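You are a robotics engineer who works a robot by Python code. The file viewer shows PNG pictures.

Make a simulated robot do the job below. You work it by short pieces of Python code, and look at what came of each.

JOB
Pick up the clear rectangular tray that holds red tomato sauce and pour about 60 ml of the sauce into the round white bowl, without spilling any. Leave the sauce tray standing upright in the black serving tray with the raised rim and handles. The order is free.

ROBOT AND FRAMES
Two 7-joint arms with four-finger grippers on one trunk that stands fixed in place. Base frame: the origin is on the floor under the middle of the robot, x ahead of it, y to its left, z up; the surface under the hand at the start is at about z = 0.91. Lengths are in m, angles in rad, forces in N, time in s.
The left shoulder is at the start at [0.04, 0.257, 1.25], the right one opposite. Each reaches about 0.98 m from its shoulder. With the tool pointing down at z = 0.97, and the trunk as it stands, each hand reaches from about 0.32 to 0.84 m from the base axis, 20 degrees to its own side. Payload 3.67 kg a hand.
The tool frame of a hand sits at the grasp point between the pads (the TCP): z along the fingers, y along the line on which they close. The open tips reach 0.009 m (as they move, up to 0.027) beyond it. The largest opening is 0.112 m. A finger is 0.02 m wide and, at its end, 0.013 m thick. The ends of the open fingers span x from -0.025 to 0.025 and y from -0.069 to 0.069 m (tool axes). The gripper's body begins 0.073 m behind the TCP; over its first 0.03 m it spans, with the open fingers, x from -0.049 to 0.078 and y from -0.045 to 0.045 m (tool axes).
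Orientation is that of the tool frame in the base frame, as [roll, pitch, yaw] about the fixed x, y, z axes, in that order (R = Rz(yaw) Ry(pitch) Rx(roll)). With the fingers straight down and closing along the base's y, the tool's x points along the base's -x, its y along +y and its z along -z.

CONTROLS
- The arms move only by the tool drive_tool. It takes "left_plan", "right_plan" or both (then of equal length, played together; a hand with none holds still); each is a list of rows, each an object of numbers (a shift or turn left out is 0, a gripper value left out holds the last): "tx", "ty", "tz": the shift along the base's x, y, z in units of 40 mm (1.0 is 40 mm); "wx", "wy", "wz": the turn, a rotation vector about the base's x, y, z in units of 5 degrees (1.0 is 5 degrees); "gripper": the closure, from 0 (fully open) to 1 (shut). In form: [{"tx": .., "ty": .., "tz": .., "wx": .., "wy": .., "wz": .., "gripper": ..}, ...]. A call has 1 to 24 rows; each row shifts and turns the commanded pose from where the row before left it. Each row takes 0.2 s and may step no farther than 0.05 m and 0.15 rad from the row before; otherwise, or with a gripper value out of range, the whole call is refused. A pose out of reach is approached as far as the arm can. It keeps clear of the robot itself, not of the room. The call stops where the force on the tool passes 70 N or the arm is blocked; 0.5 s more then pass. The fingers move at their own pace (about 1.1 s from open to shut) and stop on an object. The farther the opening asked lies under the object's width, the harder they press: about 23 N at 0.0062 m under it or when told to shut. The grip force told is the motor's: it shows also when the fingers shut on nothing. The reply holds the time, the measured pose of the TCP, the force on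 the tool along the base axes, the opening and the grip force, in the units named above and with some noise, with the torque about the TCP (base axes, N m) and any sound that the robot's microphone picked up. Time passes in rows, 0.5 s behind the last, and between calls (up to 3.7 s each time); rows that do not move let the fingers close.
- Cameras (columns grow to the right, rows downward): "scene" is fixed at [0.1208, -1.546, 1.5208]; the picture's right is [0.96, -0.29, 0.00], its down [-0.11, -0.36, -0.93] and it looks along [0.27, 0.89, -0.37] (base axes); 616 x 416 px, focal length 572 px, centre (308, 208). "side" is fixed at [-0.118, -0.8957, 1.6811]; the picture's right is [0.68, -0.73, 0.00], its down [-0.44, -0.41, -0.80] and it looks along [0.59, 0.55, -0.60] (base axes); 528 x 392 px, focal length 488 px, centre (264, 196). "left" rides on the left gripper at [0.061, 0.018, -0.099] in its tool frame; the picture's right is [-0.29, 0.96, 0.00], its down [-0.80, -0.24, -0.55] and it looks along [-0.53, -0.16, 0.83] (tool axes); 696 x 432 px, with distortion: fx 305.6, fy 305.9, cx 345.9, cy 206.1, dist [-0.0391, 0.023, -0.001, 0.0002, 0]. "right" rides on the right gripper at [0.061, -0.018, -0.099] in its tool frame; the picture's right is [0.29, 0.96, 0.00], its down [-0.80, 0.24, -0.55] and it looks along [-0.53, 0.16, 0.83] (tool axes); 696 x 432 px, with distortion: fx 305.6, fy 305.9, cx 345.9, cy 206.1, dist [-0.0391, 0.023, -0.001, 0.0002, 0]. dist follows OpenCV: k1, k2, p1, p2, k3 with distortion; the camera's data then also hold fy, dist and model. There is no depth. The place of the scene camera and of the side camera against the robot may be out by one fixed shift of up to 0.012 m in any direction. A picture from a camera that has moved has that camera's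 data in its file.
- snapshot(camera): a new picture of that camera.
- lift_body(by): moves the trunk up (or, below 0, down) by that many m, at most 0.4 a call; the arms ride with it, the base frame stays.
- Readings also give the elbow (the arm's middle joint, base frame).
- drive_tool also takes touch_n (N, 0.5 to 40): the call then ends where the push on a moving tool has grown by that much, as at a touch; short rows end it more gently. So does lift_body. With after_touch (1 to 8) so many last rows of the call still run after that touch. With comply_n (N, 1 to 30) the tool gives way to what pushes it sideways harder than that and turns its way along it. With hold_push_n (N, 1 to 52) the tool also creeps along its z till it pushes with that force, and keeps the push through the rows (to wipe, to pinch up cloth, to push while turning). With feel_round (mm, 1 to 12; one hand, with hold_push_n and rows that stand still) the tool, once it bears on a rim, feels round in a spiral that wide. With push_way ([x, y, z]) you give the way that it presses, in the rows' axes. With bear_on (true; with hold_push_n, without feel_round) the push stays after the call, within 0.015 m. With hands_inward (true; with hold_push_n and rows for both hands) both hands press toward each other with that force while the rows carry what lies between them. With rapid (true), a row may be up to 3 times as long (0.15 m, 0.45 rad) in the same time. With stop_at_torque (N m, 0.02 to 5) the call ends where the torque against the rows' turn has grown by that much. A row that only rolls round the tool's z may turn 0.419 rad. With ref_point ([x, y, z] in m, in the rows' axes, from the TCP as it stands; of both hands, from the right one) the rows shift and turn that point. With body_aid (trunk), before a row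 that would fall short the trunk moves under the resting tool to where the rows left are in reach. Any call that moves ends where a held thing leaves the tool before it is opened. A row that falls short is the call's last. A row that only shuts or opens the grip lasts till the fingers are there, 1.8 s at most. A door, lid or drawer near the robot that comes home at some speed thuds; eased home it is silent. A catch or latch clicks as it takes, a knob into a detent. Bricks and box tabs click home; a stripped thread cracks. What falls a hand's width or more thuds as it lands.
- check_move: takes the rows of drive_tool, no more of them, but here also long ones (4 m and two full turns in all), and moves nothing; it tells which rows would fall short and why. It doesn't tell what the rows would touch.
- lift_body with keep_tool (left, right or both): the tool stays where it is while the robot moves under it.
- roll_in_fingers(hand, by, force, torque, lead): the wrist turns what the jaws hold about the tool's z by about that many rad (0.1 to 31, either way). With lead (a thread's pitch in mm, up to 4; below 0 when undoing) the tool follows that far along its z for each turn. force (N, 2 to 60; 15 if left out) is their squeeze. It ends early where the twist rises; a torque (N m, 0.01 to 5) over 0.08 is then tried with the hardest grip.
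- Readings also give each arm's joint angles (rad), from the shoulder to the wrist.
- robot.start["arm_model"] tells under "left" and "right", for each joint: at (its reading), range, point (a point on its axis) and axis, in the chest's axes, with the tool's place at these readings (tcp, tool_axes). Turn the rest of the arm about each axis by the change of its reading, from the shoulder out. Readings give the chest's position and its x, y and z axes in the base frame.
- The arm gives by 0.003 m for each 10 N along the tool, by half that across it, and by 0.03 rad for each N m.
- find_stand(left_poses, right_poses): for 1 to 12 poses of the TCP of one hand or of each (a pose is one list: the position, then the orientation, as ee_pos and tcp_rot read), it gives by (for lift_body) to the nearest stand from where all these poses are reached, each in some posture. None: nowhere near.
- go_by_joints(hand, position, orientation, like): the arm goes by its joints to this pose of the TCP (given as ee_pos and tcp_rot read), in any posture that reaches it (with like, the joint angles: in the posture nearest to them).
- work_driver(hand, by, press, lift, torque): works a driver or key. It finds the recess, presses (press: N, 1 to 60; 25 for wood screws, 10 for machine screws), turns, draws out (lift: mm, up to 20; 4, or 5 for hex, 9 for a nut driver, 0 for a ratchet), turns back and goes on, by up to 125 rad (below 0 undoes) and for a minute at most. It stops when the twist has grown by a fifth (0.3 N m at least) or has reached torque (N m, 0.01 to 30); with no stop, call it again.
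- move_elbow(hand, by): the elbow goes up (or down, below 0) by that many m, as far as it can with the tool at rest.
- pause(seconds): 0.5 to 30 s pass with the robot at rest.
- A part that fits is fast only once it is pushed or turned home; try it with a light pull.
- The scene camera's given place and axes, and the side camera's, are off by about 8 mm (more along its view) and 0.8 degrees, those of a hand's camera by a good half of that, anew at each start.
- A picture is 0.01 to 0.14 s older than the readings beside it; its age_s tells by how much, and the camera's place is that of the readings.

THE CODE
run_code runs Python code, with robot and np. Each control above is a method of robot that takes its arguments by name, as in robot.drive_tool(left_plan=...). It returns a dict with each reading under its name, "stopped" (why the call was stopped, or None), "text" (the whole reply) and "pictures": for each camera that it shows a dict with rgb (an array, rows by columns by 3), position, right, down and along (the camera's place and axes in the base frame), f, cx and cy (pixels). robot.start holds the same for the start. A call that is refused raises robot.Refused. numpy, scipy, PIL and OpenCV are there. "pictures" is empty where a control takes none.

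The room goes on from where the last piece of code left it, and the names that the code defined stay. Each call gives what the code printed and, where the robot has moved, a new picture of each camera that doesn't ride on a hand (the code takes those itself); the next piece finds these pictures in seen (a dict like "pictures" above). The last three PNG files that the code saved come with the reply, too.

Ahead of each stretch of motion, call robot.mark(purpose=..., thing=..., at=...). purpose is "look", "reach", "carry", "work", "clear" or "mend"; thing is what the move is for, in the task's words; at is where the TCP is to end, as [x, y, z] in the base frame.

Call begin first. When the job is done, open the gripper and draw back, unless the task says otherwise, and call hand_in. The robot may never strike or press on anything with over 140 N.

Request:
begin()

```text
The code runs in /workdir/runs/start0.
time_s: 0.0
left_ee_pos: [0.4261, 0.0527, 1.3142]
left_tcp_rot: [3.14, -0.002, -3.14]
left_ft_force: [0.3, -0.3, 0.0]
left_wrist_torque: [0.04, 0.01, 0.03]
left_grip_width: 0.112
left_gripper_force: 0.0
left_joint angles: [1.932, 0.532, -1.251, 1.801, 2.018, -1.962, 1.408]
left_elbow: [0.3355, 0.4082, 1.3735]
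right_ee_pos: [0.4093, -0.3681, 1.1937]
right_tcp_rot: [3.139, -0.001, -3.139]
right_ft_force: [-0.3, 0.2, 0.1]
right_wrist_torque: [-0.02, 0.02, -0.01]
right_grip_width: 0.1119
right_gripper_force: 0.0
right_joint angles: [0.016, 1.92, 0.302, 2.15, -1.105, 1.625, -2.498]
right_elbow: [0.068, -0.5832, 1.381]
trunk travel left (down, up): [-0.371, 0.142]
chest position: [0.0052, -0.0012, 1.248]
chest axes: [[1.0, 0.0, -0.0037], [0.0, 1.0, 0.0013], [0.0037, -0.0013, 1.0]]
at 0 s; pictures: scene, side
```

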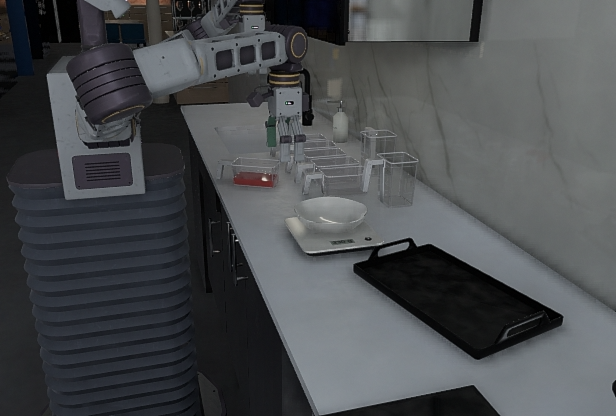

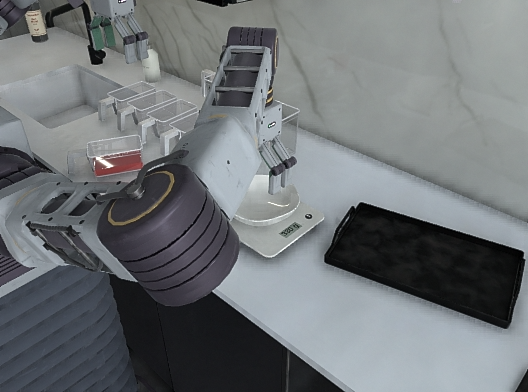

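```python
from PIL import Image
import cv2, json
print(robot.start.keys())
print(robot.start['text'])
print(robot.start['arm_model'])
pics={}
for c in ['scene','side','left','right']:
    r=robot.snapshot(camera=c)
    p=r['pictures'][c]; pics[c]=p
    print(c,{k:v for k,v in p.items() if k!='rgb'})
def save(p,name,box=None,s=2,gamma=1.0):
    a=p['rgb'] if isinstance(p,dict) else p
    if box: a=a[box[1]:box[3],box[0]:box[2]]
    a=(255*(a/255.)**gamma).astype(np.uint8)
    Image.fromarray(cv2.resize(a,None,fx=s,fy=s,interpolation=cv2.INTER_CUBIC)).save(name)
save(pics['left'],'l.png'); save(pics['right'],'r.png'); save(pics['scene'],'s.png',(200,110,440,270),5,0.8)
```

```text
dict_keys(['stopped', 'text', 'time_s', 'left_ee_pos', 'left_tcp_rot', 'left_ft_force', 'left_wrist_torque', 'left_grip_width', 'left_gripper_force', 'left_joint angles', 'left_elbow', 'right_ee_pos', 'right_tcp_rot', 'right_ft_force', 'right_wrist_torque', 'right_grip_width', 'right_gripper_force', 'right_joint angles', 'right_elbow', 'trunk travel left (down, up)', 'chest position', 'chest axes', 'pictures', 'arm_model'])
time_s: 0.0
left_ee_pos: [0.4261, 0.0527, 1.3142]
left_tcp_rot: [3.14, -0.002, -3.14]
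left_ft_force: [0.3, -0.3, 0.0]
left_wrist_torque: [0.04, 0.01, 0.03]
left_grip_width: 0.112
left_gripper_force: 0.0
left_joint angles: [1.932, 0.532, -1.251, 1.801, 2.018, -1.962, 1.408]
left_elbow: [0.3355, 0.4082, 1.3735]
right_ee_pos: [0.4093, -0.3681, 1.1937]
right_tcp_rot: [3.139, -0.001, -3.139]
right_ft_force: [-0.3, 0.2, 0.1]
right_wrist_torque: [-0.02, 0.02, -0.01]
right_grip_width: 0.1119
right_gripper_force: 0.0
right_joint angles: [0.016, 1.92, 0.302, 2.15, -1.105, 1.625, -2.498]
right_elbow: [0.068, -0.5832, 1.381]
trunk travel left (down, up): [-0.371, 0.142]
chest position: [0.0052, -0.0012, 1.248]
chest axes: [[1.0, 0.0, -0.0037], [0.0, 1.0, 0.0013], [0.0037, -0.0013, 1.0]]
{'left': {'at': [1.9319, 0.53267, -1.25158, 1.80066, 2.01812, -1.96192, 1.40918], 'range': [[-1.15192, 2.96706], [-0.40143, 2.56563], [-2.56563, 2.56563], [0.03491, 2.51327], [-2.86234, 2.86234], [-2.00713, 2.00713], [-3.00197, 3.00197]], 'point': [[0.0354, 0.1827, 0.0008], [0.0354, 0.2581, 0.0007], [0.1202, 0.3117, 0.0331], [0.3292, 0.4103, 0.1236], [0.3757, 0.3038, 0.1858], [0.4154, 0.0561, 0.2902], [0.4158, 0.056, 0.2352]], 'axis': [[0.0, -1.0, 0.0013], [-0.3568, 0.0012, 0.9342], [-0.8048, -0.5082, -0.3067], [0.4877, -0.2715, -0.8297], [-0.1462, 0.9116, -0.3842], [-0.987, -0.1608, -0.0061], [-0.0065, 0.0021, 1.0]], 'slides': [False, False, False, False, False, False, False], 'tcp': [0.4169, 0.0556, 0.0687], 'tool_axes': [[-1.0, 0.0001, -0.0065], [0.0001, 1.0, -0.0021], [0.0065, -0.0021, -1.0]]}, 'right': {'at': [0.01641, 1.92056, 0.30107, 2.15094, -1.10497, 1.62525, -2.49792], 'range': [[-1.15192, 2.96706], [-0.40143, 2.56563], [-2.56563, 2.56563], [0.03491, 2.51327], [-2.86234, 2.86234], [-2.00713, 2.00713], [-3.00197, 3.00197]], 'point': [[0.0354, -0.1795, 0.0013], [0.0354, -0.2549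, 0.0014], [0.0347, -0.354, 0.0376], [0.0637, -0.5817, 0.1318], [0.1823, -0.5286, 0.1541], [0.399, -0.3655, 0.1706], [0.3994, -0.3655, 0.1156]], 'axis': [[0.0, -1.0, 0.0013], [-0.9998, 0.0, -0.02], [-0.0069, -0.939, 0.3438], [-0.3145, 0.3284, 0.8906], [0.7977, 0.6, 0.0604], [-0.601, 0.7993, -0.0027], [0.0064, 0.0015, -1.0]], 'slides': [False, False, False, False, False, False, False], 'tcp': [0.4005, -0.3652, -0.0509], 'tool_axes': [[-1.0, -0.001, -0.0064], [-0.001, 1.0, 0.0015], [0.0064, 0.0015, -1.0]]}}
scene {'position': array([ 0.1208, -1.546 ,  1.5208]), 'right': array([ 0.9567, -0.2911,  0.    ]), 'down': array([-0.1083, -0.3559, -0.9282]), 'along': array([ 0.2702,  0.888 , -0.3721]), 'f': 571.5, 'cx': 308.0, 'cy': 208.0, 'age_s': 0.091}
side {'position': array([-0.118 , -0.8957,  1.6811]), 'right': array([ 0.6819, -0.7314,  0.    ]), 'down': array([-0.4387, -0.409 , -0.8002]), 'along': array([ 0.5853,  0.5456, -0.5998]), 'f': 488.4, 'cx': 264.0, 'cy': 196.0, 'age_s': 0.064}
left {'position': array([0.3652, 0.0704, 1.4146]), 'right': array([2.880e-01, 9.577e-01, 6.000e-04]), 'down': array([ 0.7978, -0.2403,  0.553 ]), 'along': array([ 0.5298, -0.1588, -0.8332]), 'f': 305.6, 'cx': 345.9, 'cy': 206.1, 'fy': 305.9, 'dist': array([-0.0391,  0.023 , -0.001 ,  0.0002,  0.    ]), 'model': 'radial', 'age_s': 0.051}
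right {'position': array([ 0.3515, -0.3869,  1.294 ]), 'right': array([-0.2888,  0.9574,  0.0041]), 'down': array([0.7978, 0.2382, 0.5538]), 'along': array([ 0.5293,  0.1632, -0.8326]), 'f': 305.6, 'cx': 345.9, 'cy': 206.1, 'fy': 305.9, 'dist': array([-0.0391,  0.023 , -0.001 ,  0.0002,  0.    ]), 'model': 'radial', 'age_s': 0.031}
at 0 s; pictures: l.png, r.png, s.png
```

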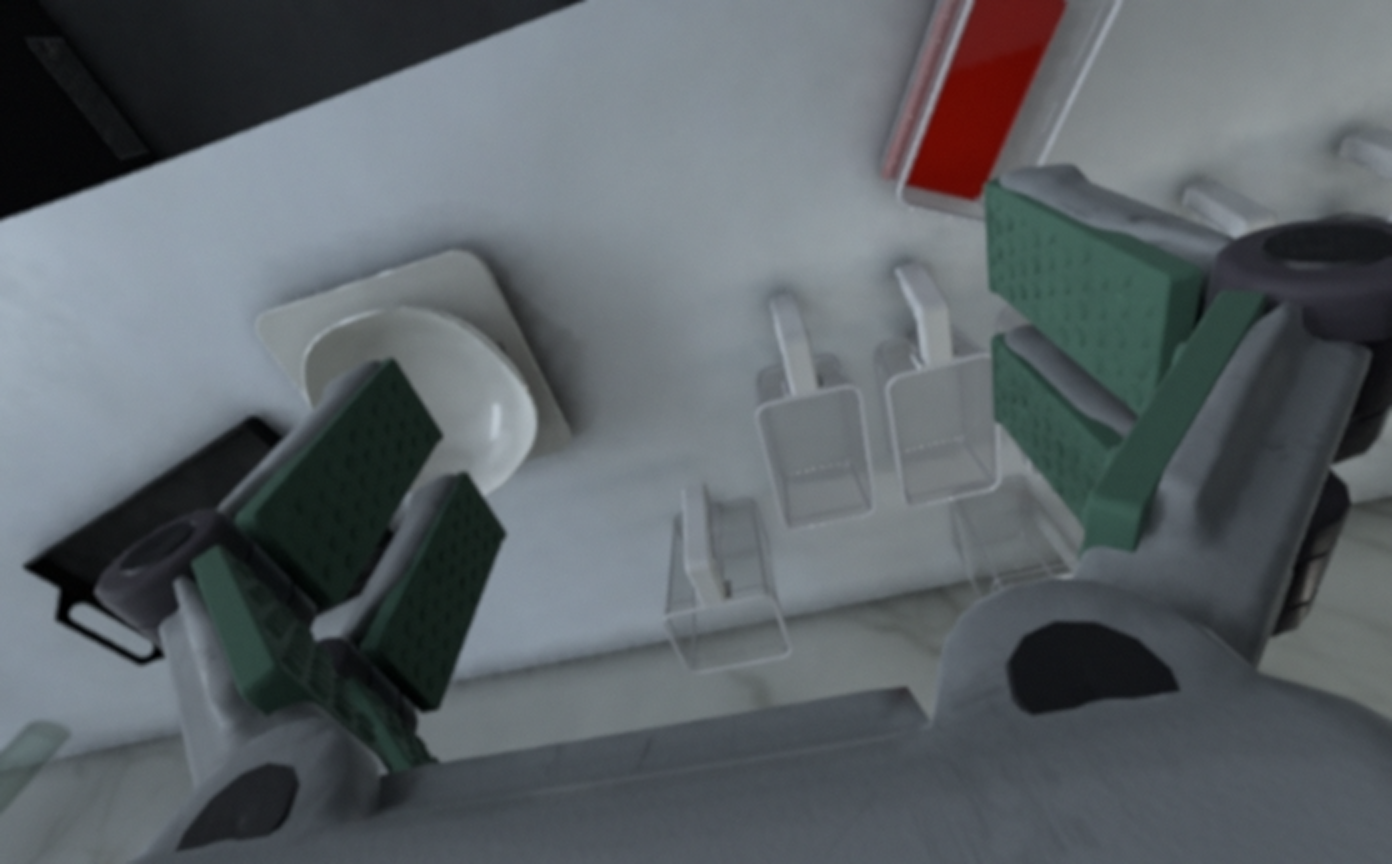

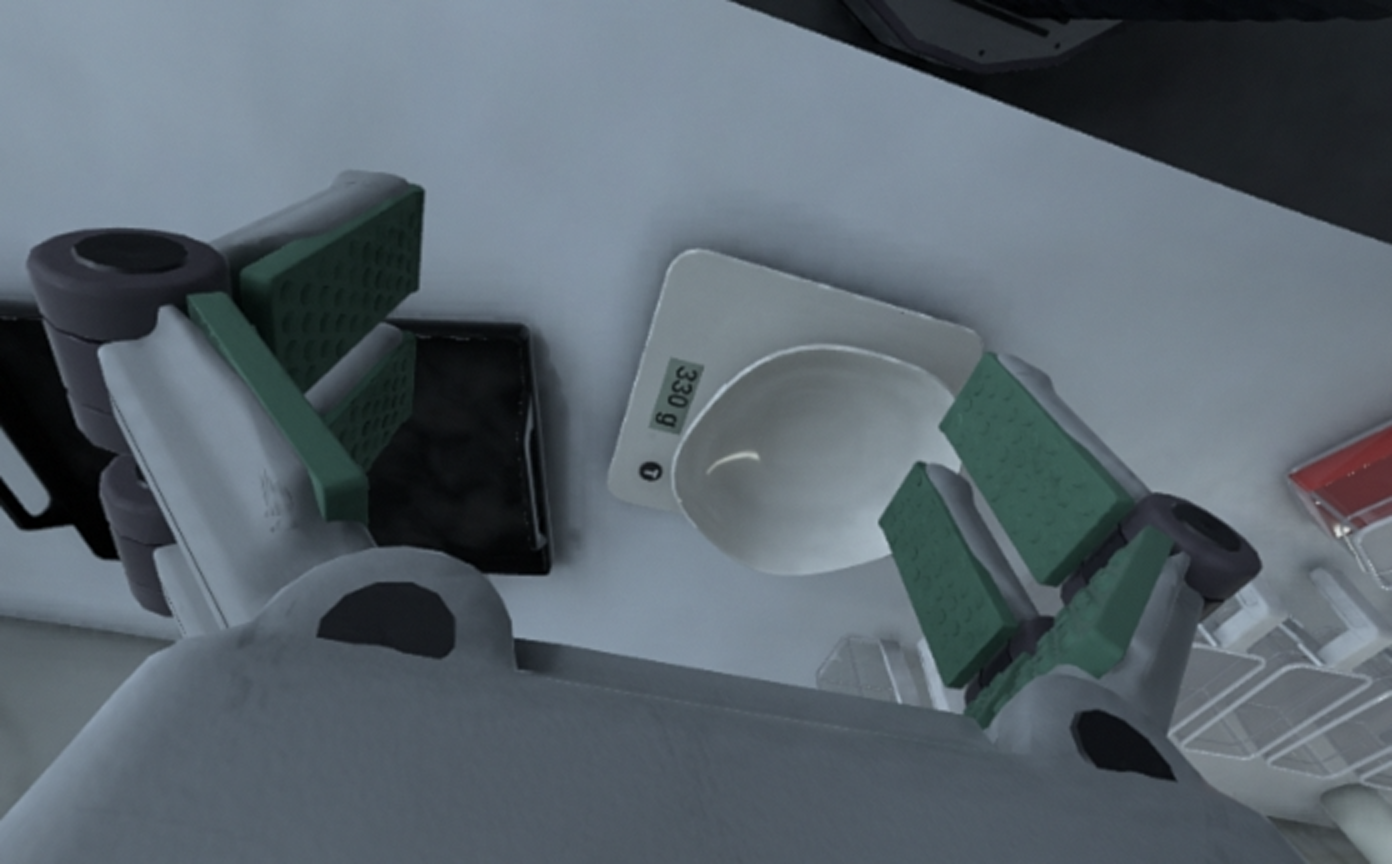

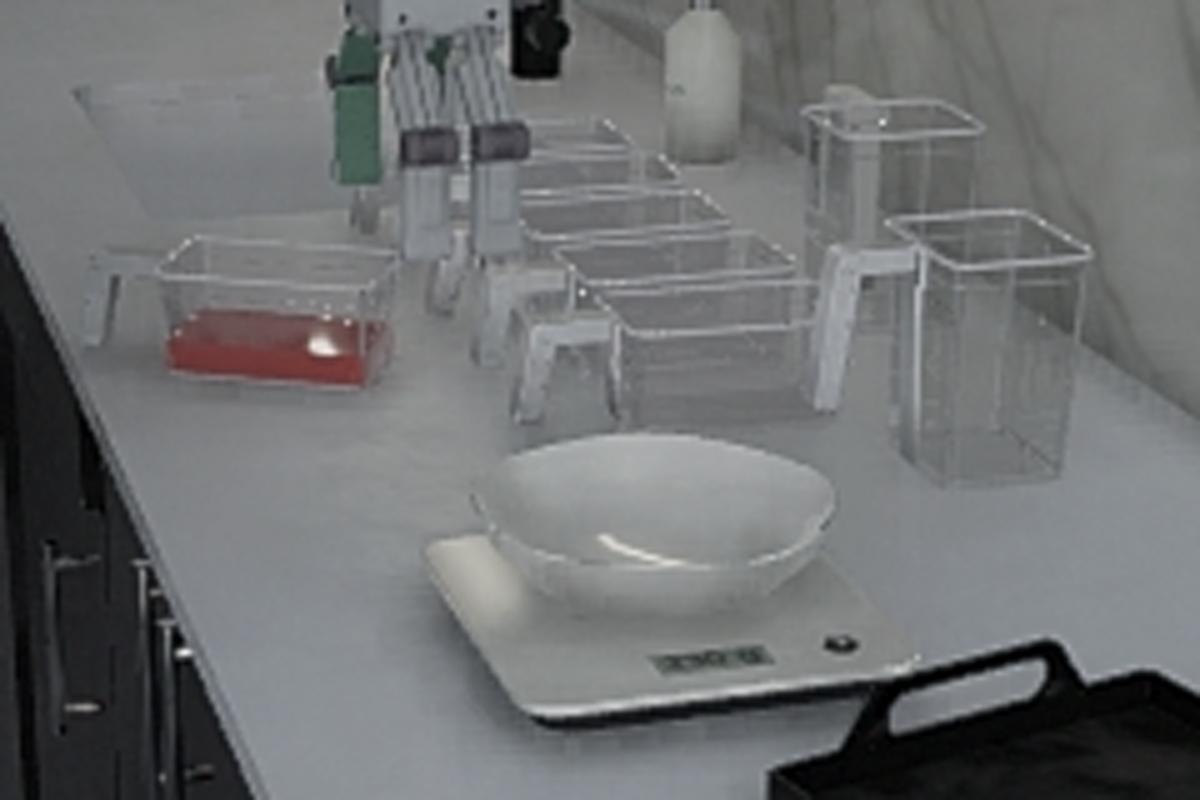

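```python
def avg(c,n=8):
    L=[]
    for i in range(n):
        p=robot.snapshot(camera=c)['pictures'][c]; L.append(p['rgb'].astype(float))
    p=dict(p); p['rgb']=np.mean(L,0); return p
P0={c:avg(c,8) for c in ['scene','side','left','right']}
def zoom(p,name,box,s=8,lo=None,hi=None,grid=10,pts=None):
    a=np.asarray(p['rgb'],float)[box[1]:box[3],box[0]:box[2]]
    lo=np.percentile(a,0.5) if lo is None else lo; hi=np.percentile(a,99.8) if hi is None else hi
    a=np.clip((a-lo)/(hi-lo),0,1)*255
    a=cv2.resize(a,None,fx=s,fy=s,interpolation=cv2.INTER_CUBIC).clip(0,255).astype(np.uint8).copy()
    if grid:
        for x in range((box[0]//grid+1)*grid,box[2],grid):
            X=int((x-box[0]+.5)*s); cv2.line(a,(X,0),(X,8),(255,255,0),1); cv2.putText(a,str(x),(X-12,20),0,.4,(255,255,0),1)
        for y in range((box[1]//grid+1)*grid,box[3],grid):
            Y=int((y-box[1]+.5)*s); cv2.line(a,(0,Y),(8,Y),(255,255,0),1); cv2.putText(a,str(y),(10,Y+4),0,.4,(255,255,0),1)
    if pts is not None:
        for q in pts:
            cv2.circle(a,(int(round((q[0]-box[0]+.5)*s)),int(round((q[1]-box[1]+.5)*s))),1,(0,255,0),-1)
    Image.fromarray(a).save(name)
zoom(P0['scene'],'a.png',(205,145,295,200),14)
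zoom(P0['side'],'b.png',(55,120,165,195),12)
zoom(P0['left'],'c.png',(420,0,580,130),8)
```

```text
at 0 s; pictures: a.png, b.png, c.png
```

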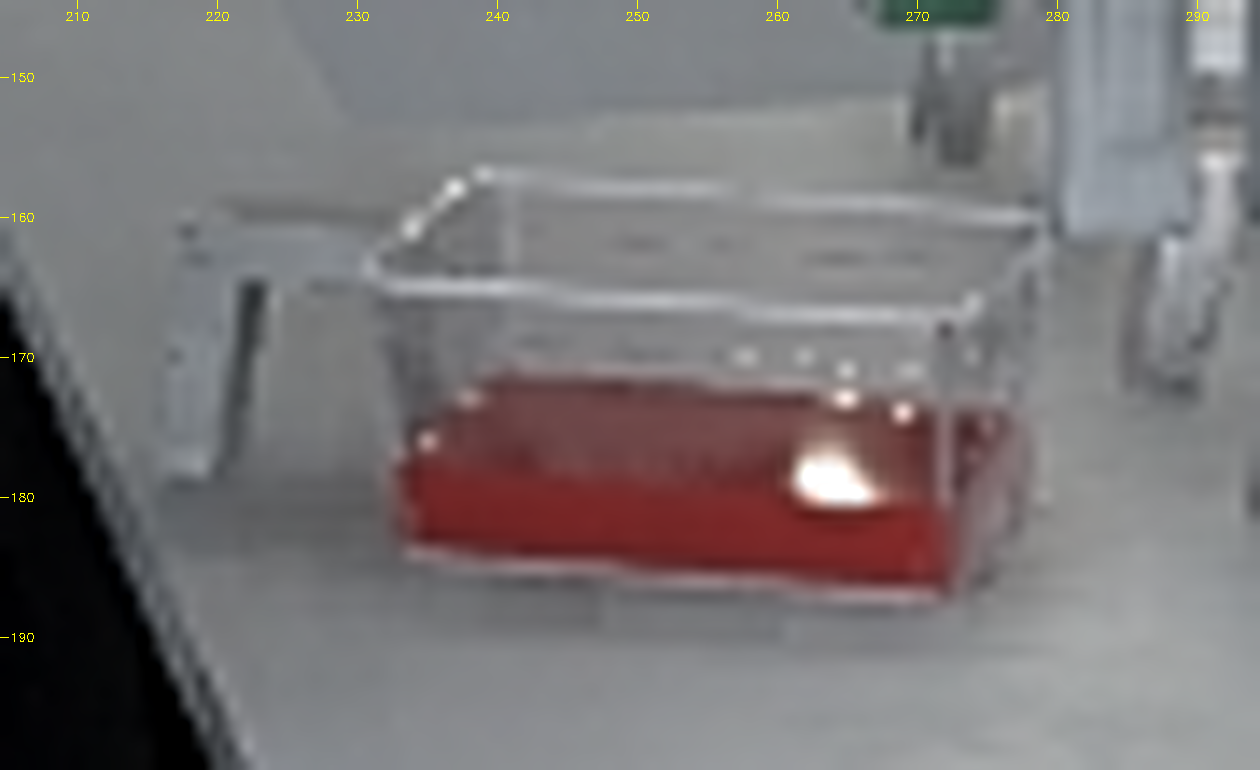

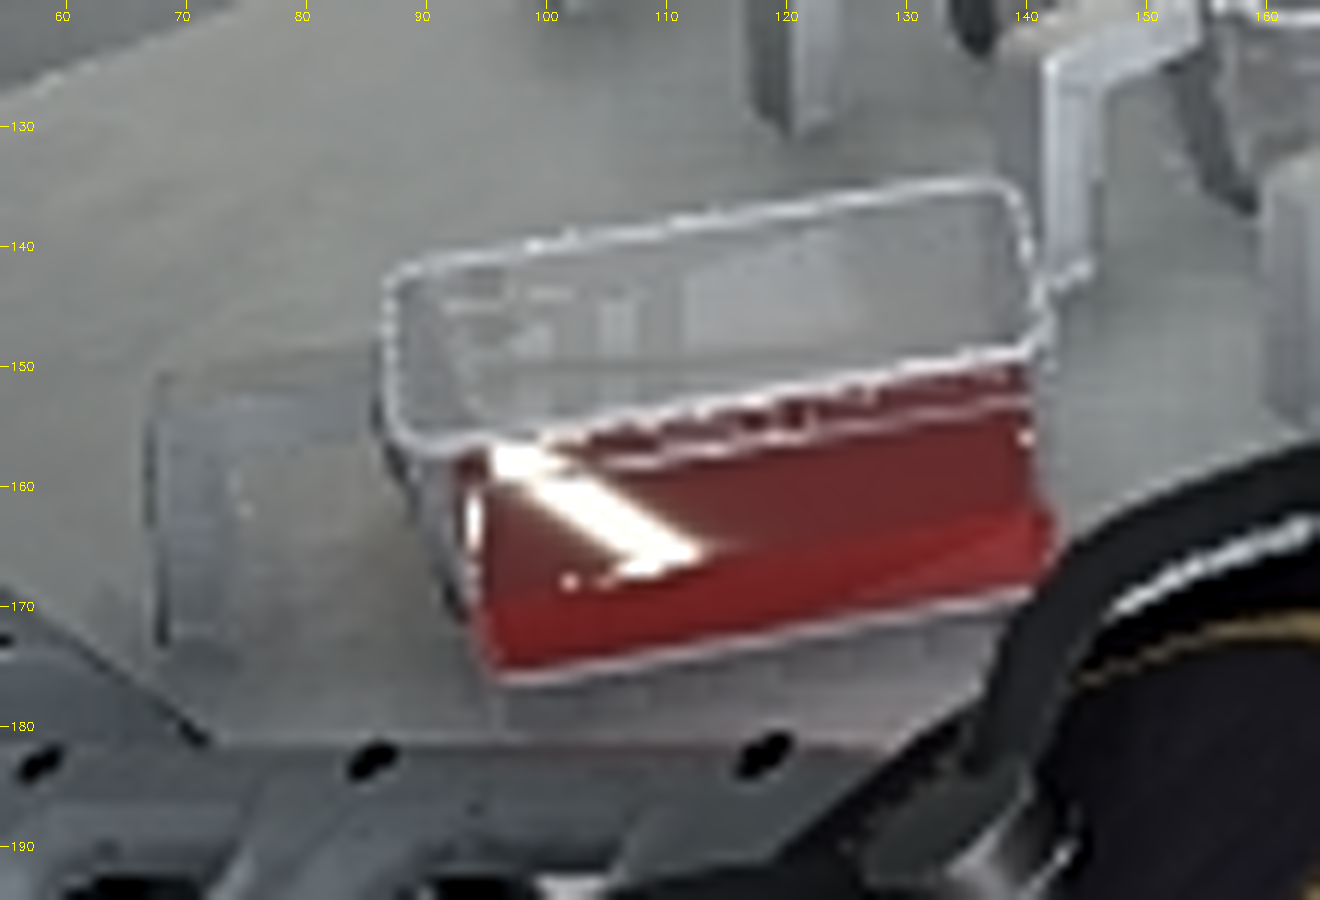

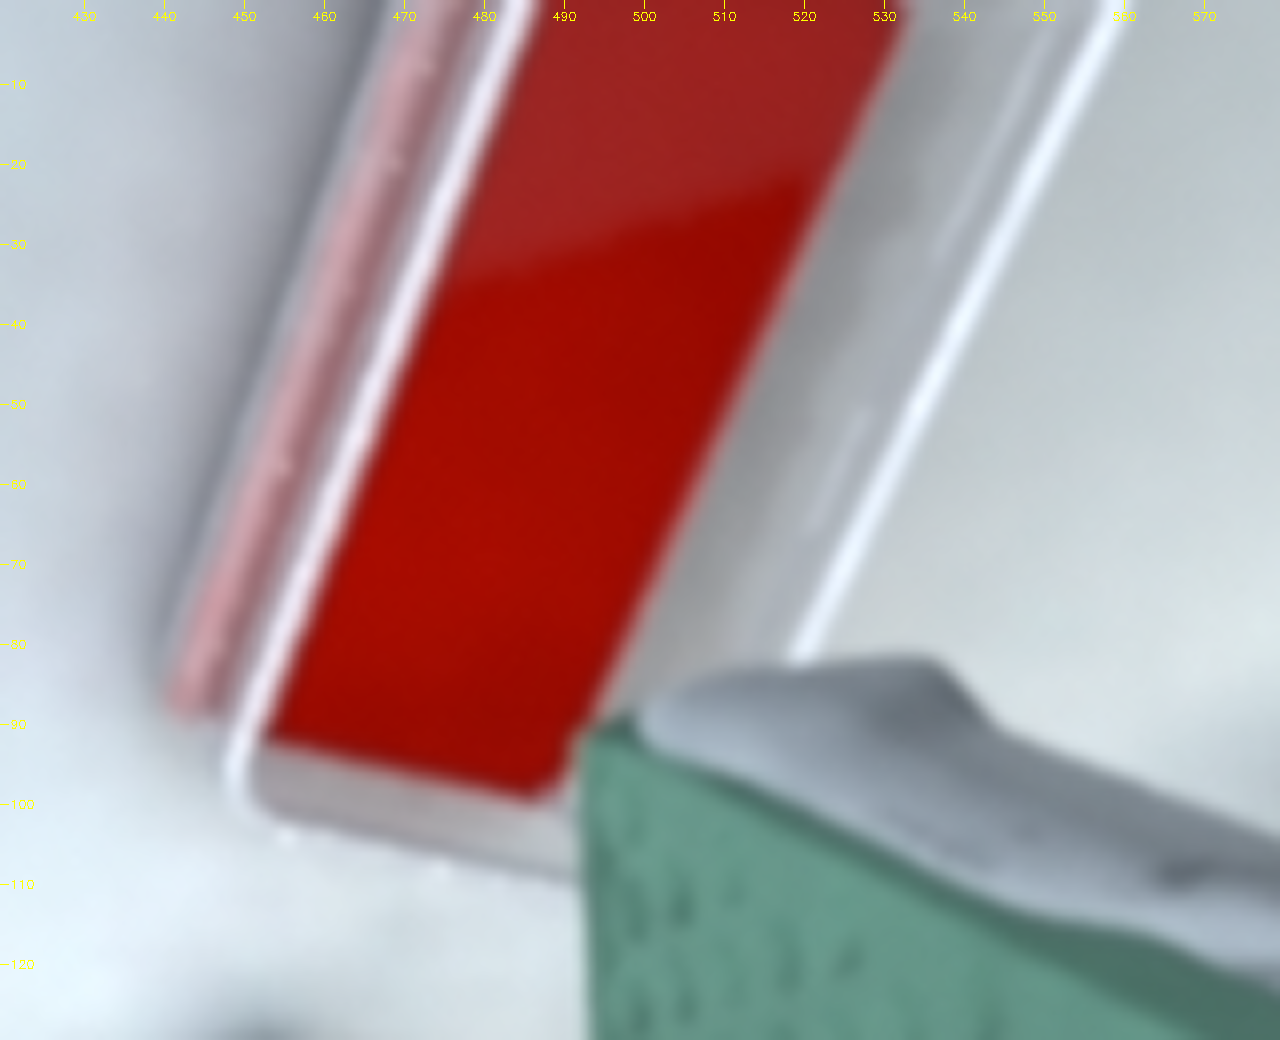

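```python
def ray(p,uv):
    if 'dist' in p:
        K=np.array([[p['f'],0,p['cx']],[0,p['fy'],p['cy']],[0,0,1]])
        x,y=cv2.undistortPoints(np.array([[uv]],float),K,np.array(p['dist']))[0,0]
    else: x,y=(uv[0]-p['cx'])/p['f'],(uv[1]-p['cy'])/p['f']
    d=x*p['right']+y*p['down']+p['along']; return np.array(p['position']),d/np.linalg.norm(d)
def onz(p,uv,z):
    o,d=ray(p,uv); return o+d*(z-o[2])/d[2]
def proj(p,X):
    X=np.atleast_2d(X)-p['position']; c=np.c_[X@p['right'],X@p['down'],X@p['along']]
    if 'dist' in p:
        K=np.array([[p['f'],0,p['cx']],[0,p['fy'],p['cy']],[0,0,1]])
        return cv2.projectPoints(c,np.zeros(3),np.zeros(3),K,np.array(p['dist']))[0][:,0]
    return c[:,:2]/c[:,2:]*p['f']+[p['cx'],p['cy']]
def tri(*obs):
    A=np.zeros((3,3));b=np.zeros(3)
    for p,uv in obs:
        o,d=ray(p,uv);M=np.eye(3)-np.outer(d,d);A+=M;b+=M@o
    X=np.linalg.solve(A,b); return X.round(4),[ (proj(p,X)[0]-uv).round(1) for p,uv in obs]
np.set_printoptions(precision=4,suppress=True,linewidth=150)
S,D,L,R_=[P0[c] for c in ['scene','side','left','right']]
print(tri((S,(229.8,164.7)),(D,(87.5,157.3))))
print(tri((S,(238.3,156.8)),(D,(86.6,142.3))))
print(tri((S,(280,160)),(D,(138.5,134.2))))
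print(tri((S,(273.5,167.4)),(D,(142,148.3)),(L,(447,100))))
print('bottom',tri((S,(233,184)),(D,(95.5,176.8))), tri((S,(272.5,187.3)),(D,(142,168.6))))
print('handle',tri((S,(218,160.5)),(D,(68.5,154))), tri((S,(216,178.5)),(D,(68.8,175))))
zoom(S,'a.png',(275,185,405,270),10)
zoom(D,'b.png',(215,160,345,270),9)
zoom(R_,'c.png',(290,100,696,330),3.5)
```

```text
(array([0.3973, 0.2605, 0.9474]), [array([-0.7,  0.8]), array([ 0.6, -1.1])])
(array([0.439 , 0.3338, 0.9493]), [array([-0.8,  1. ]), array([ 0.7, -1.3])])
(array([0.5697, 0.2614, 0.9485]), [array([-0.5,  0.6]), array([ 0.4, -0.8])])
(array([0.525 , 0.1807, 0.9511]), [array([-1.2,  0.7]), array([ 0.4, -0.5]), array([0.2, 1.9])])
bottom (array([0.4033, 0.2539, 0.8812]), [array([-0.8,  0.9]), array([ 0.7, -1.1])]) (array([0.5259, 0.2   , 0.8748]), [array([-0.8,  1. ]), array([ 0.6, -1.2])])
handle (array([0.3662, 0.3079, 0.9514]), [array([-0.5,  0.6]), array([ 0.5, -0.8])]) (array([0.3547, 0.3145, 0.8848]), [array([-1. ,  1.1]), array([ 0.9, -1.5])])
at 0 s; pictures: a.png, b.png, c.png
```

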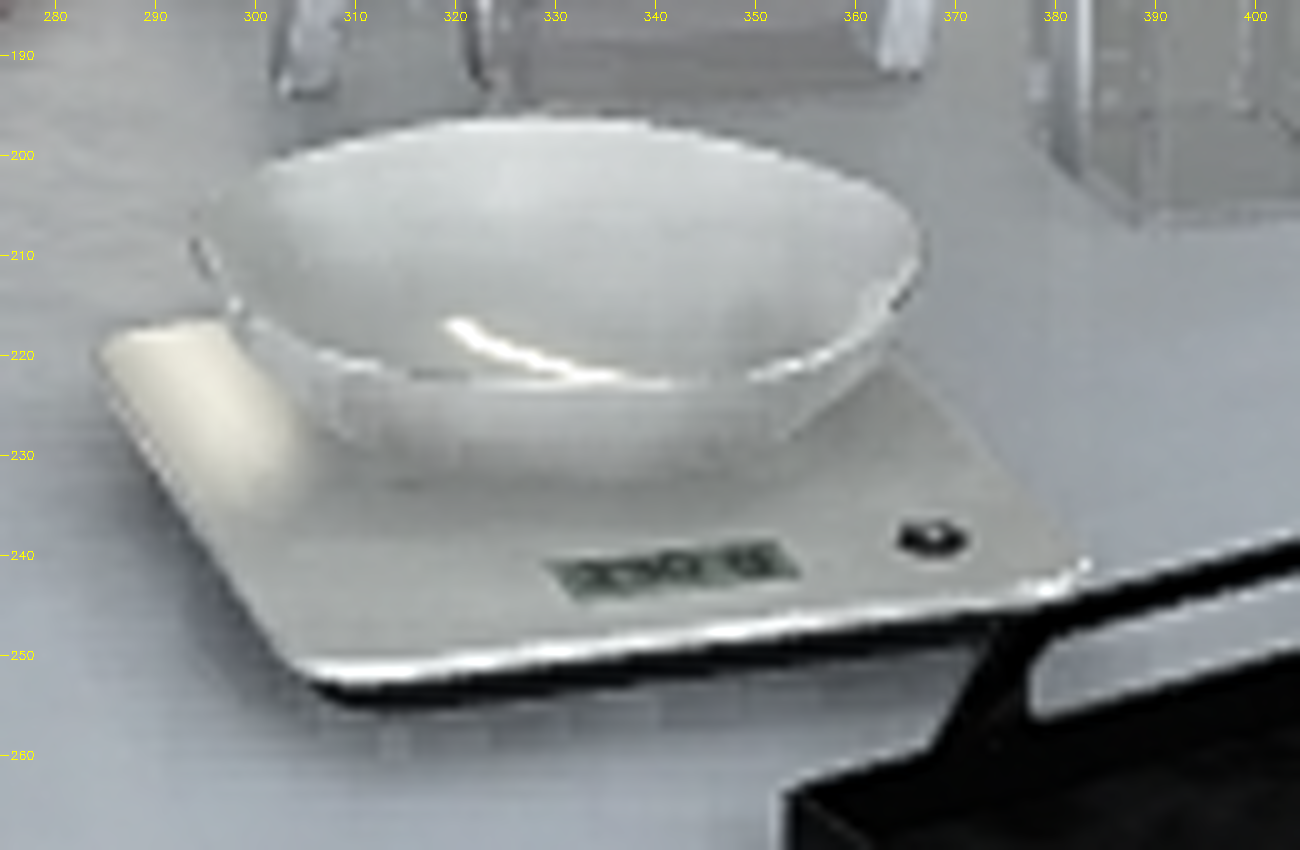

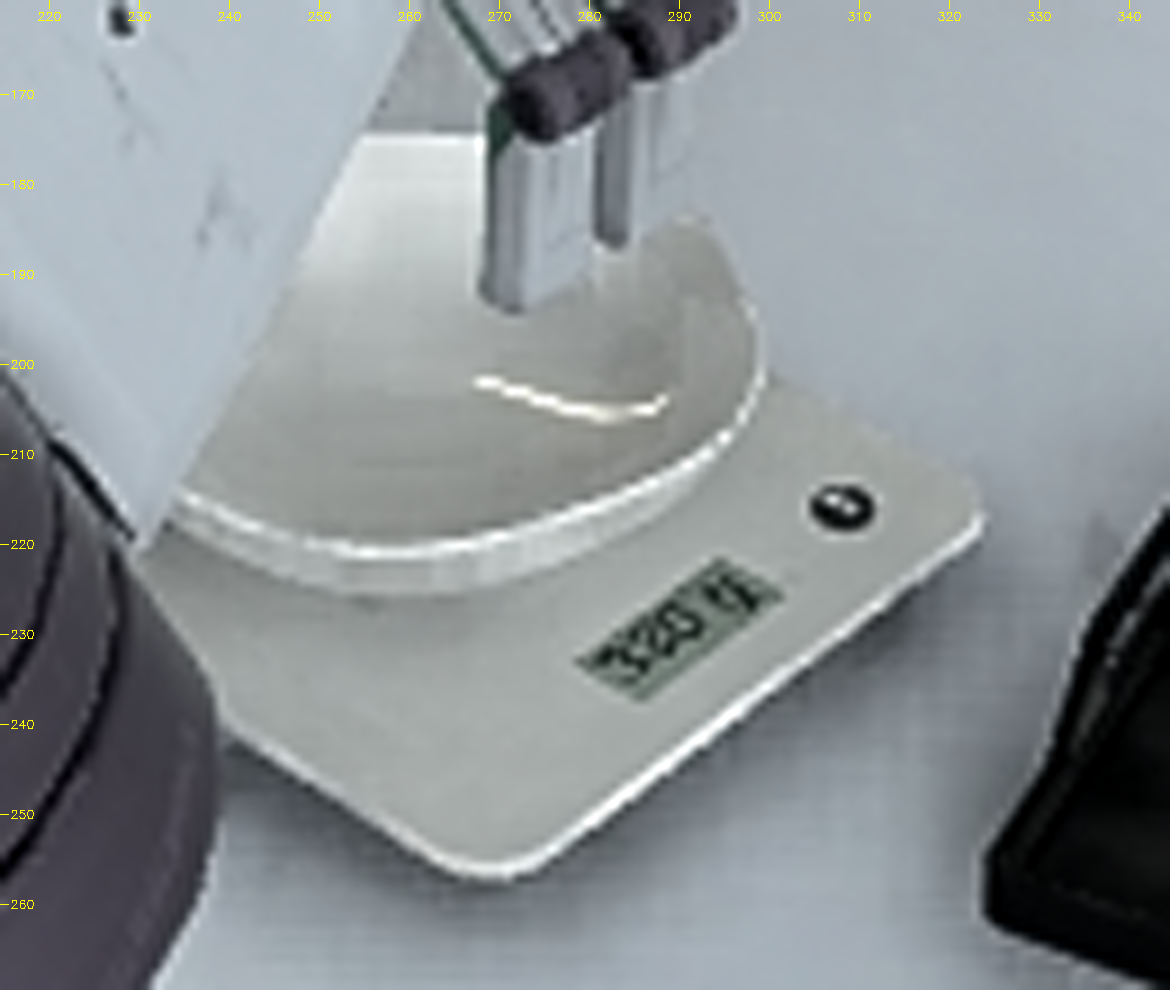

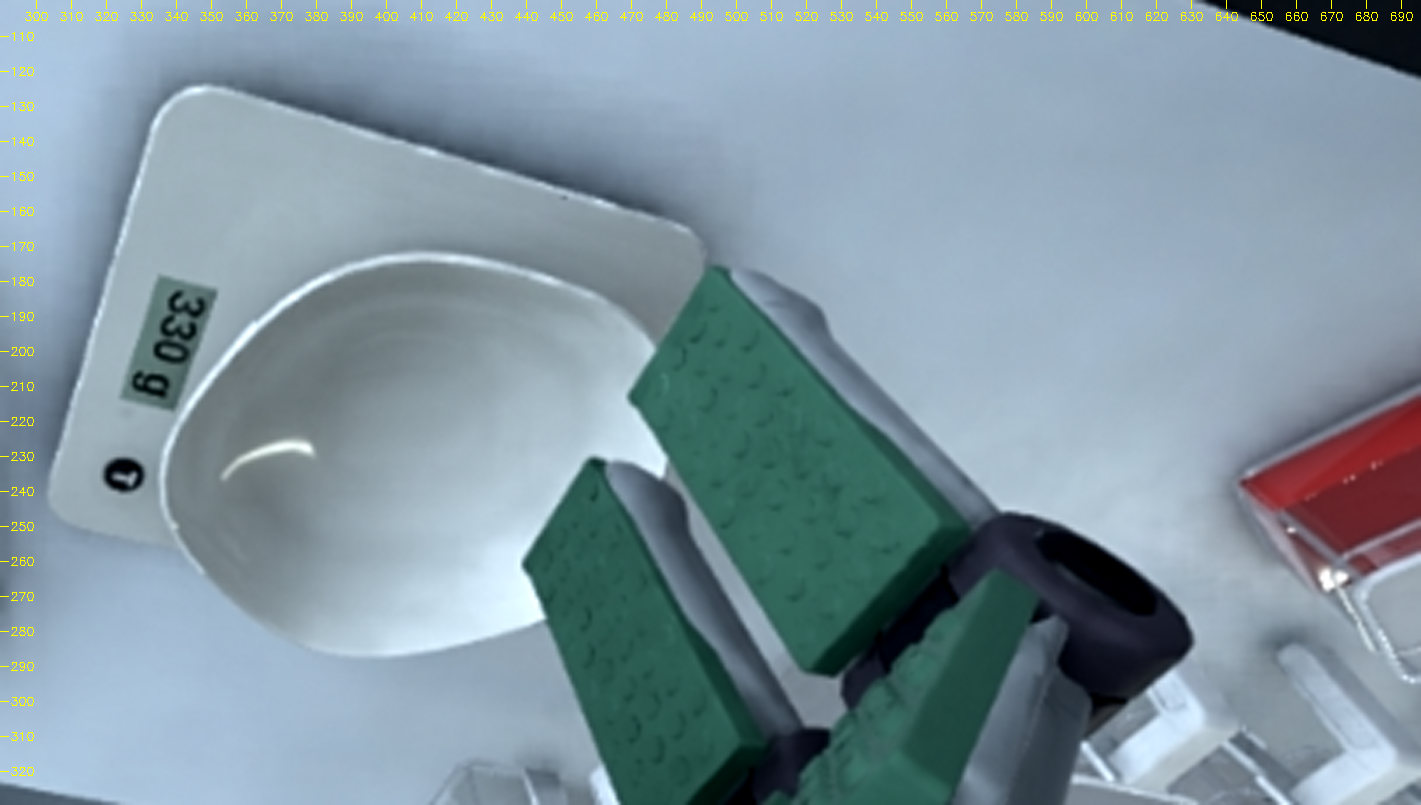

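```python
print('button',tri((S,(367.7,238.2)),(D,(308,215.9)),(R_,(325,235.2))))
print('disp',tri((S,(332.8,244.8)),(D,(285.7,237.5)),(R_,(335,178))))
print('disp',tri((S,(354.8,242.2)),(D,(301.8,225.8)),(R_,(324,213.3))))
zoom(S,'a.png',(290,120,430,215),9)
zoom(L,'b.png',(320,115,520,345),5)
zoom(D,'c.png',(85,55,315,165),6)
```

```text
button (array([ 0.6524, -0.3286,  0.9103]), [array([ 1. , -0.3]), array([ 0.2, -1.1]), array([ 0.5, -3.2])])
disp (array([ 0.5525, -0.3408,  0.9093]), [array([0.3, 0.3]), array([-0. , -0.8]), array([-0. , -1.3])])
disp (array([ 0.6127, -0.3408,  0.9094]), [array([ 1. , -0.1]), array([ 0. , -1.2]), array([ 0.4, -3. ])])
at 0 s; pictures: a.png, b.png, c.png
```

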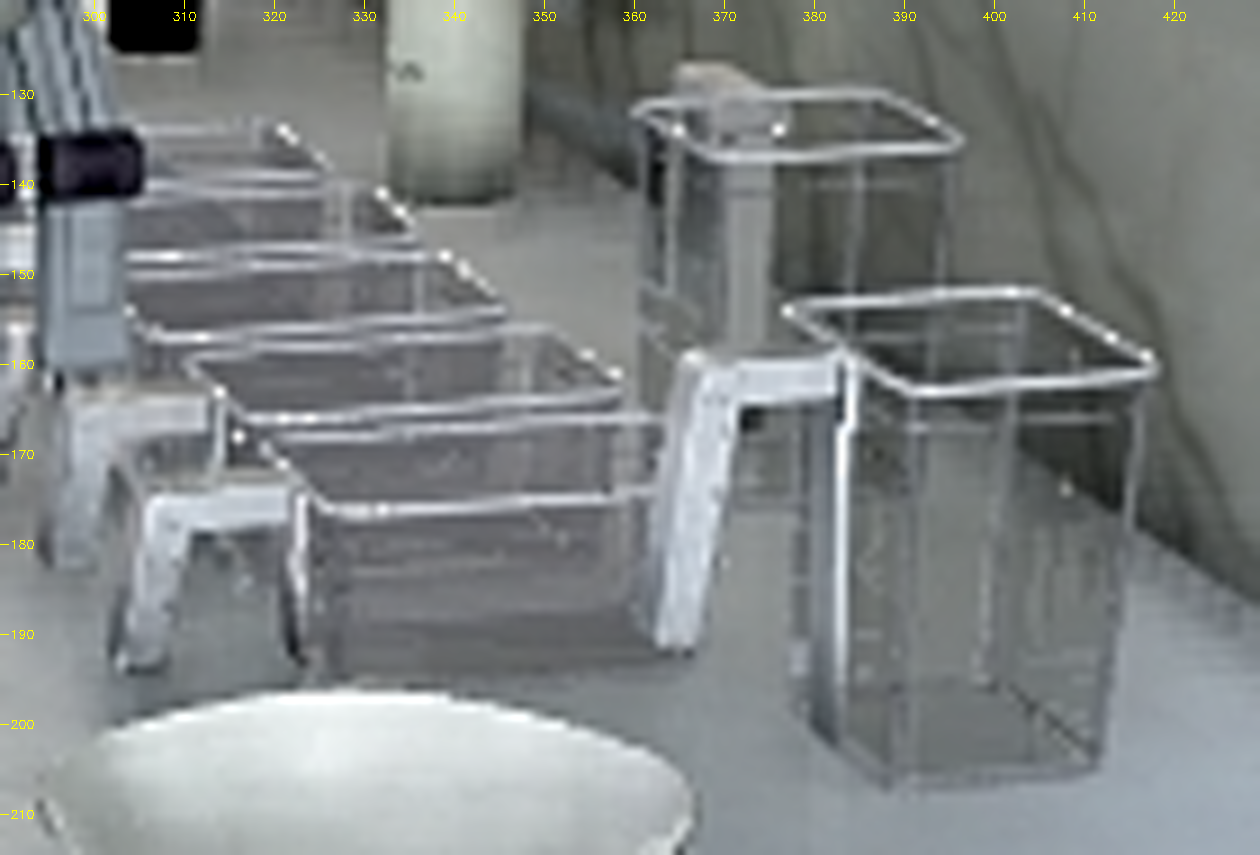

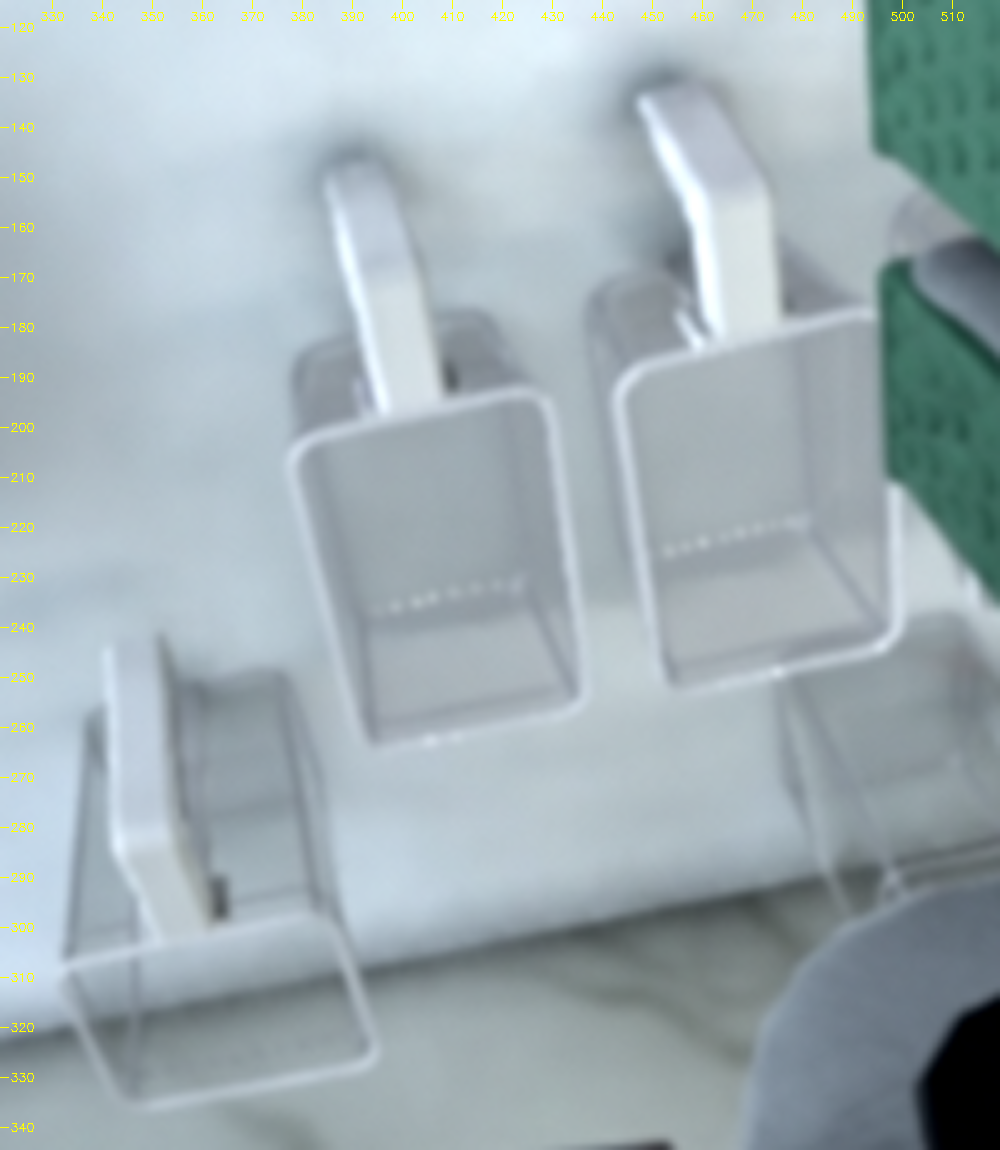

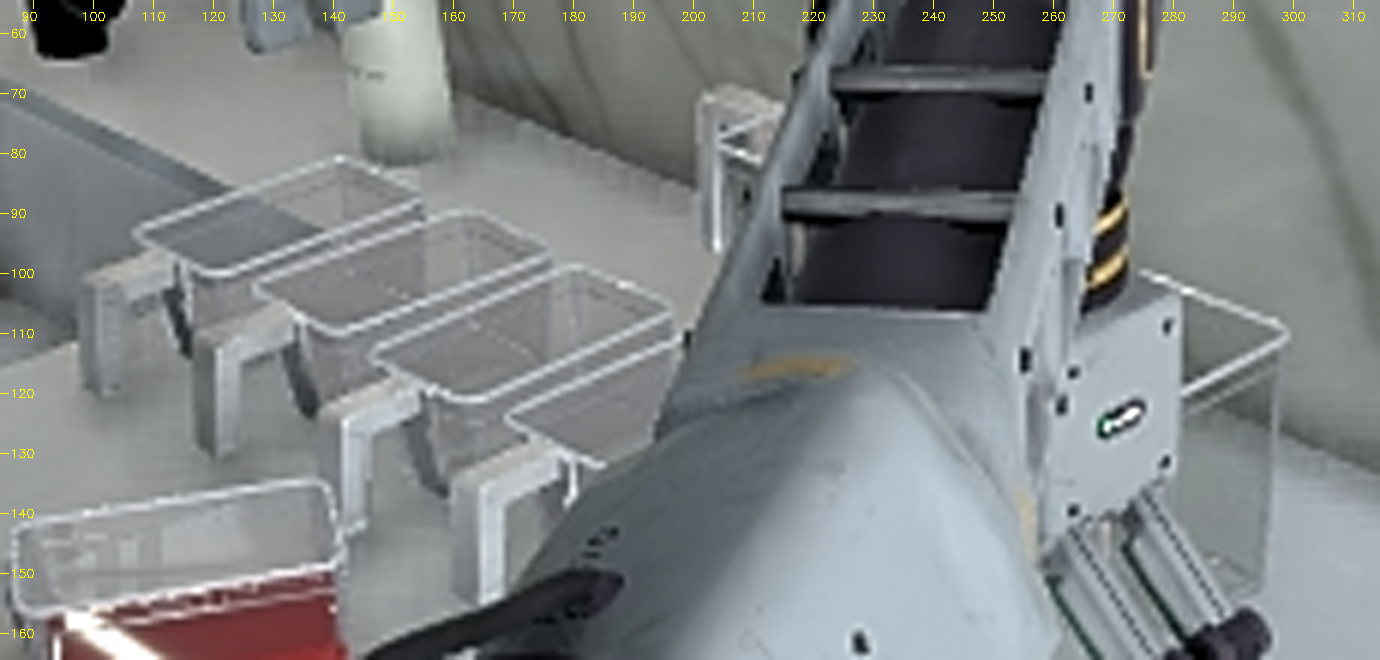

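```python
zoom(S,'a2.png',(340,225,580,370),5.5,lo=0,hi=120)
zoom(D,'b2.png',(315,190,528,340),6,lo=0,hi=120)
zoom(R_,'c2.png',(0,130,300,310),4.5,lo=0,hi=120)
```

```text
at 0 s; pictures: a2.png, b2.png, c2.png
```

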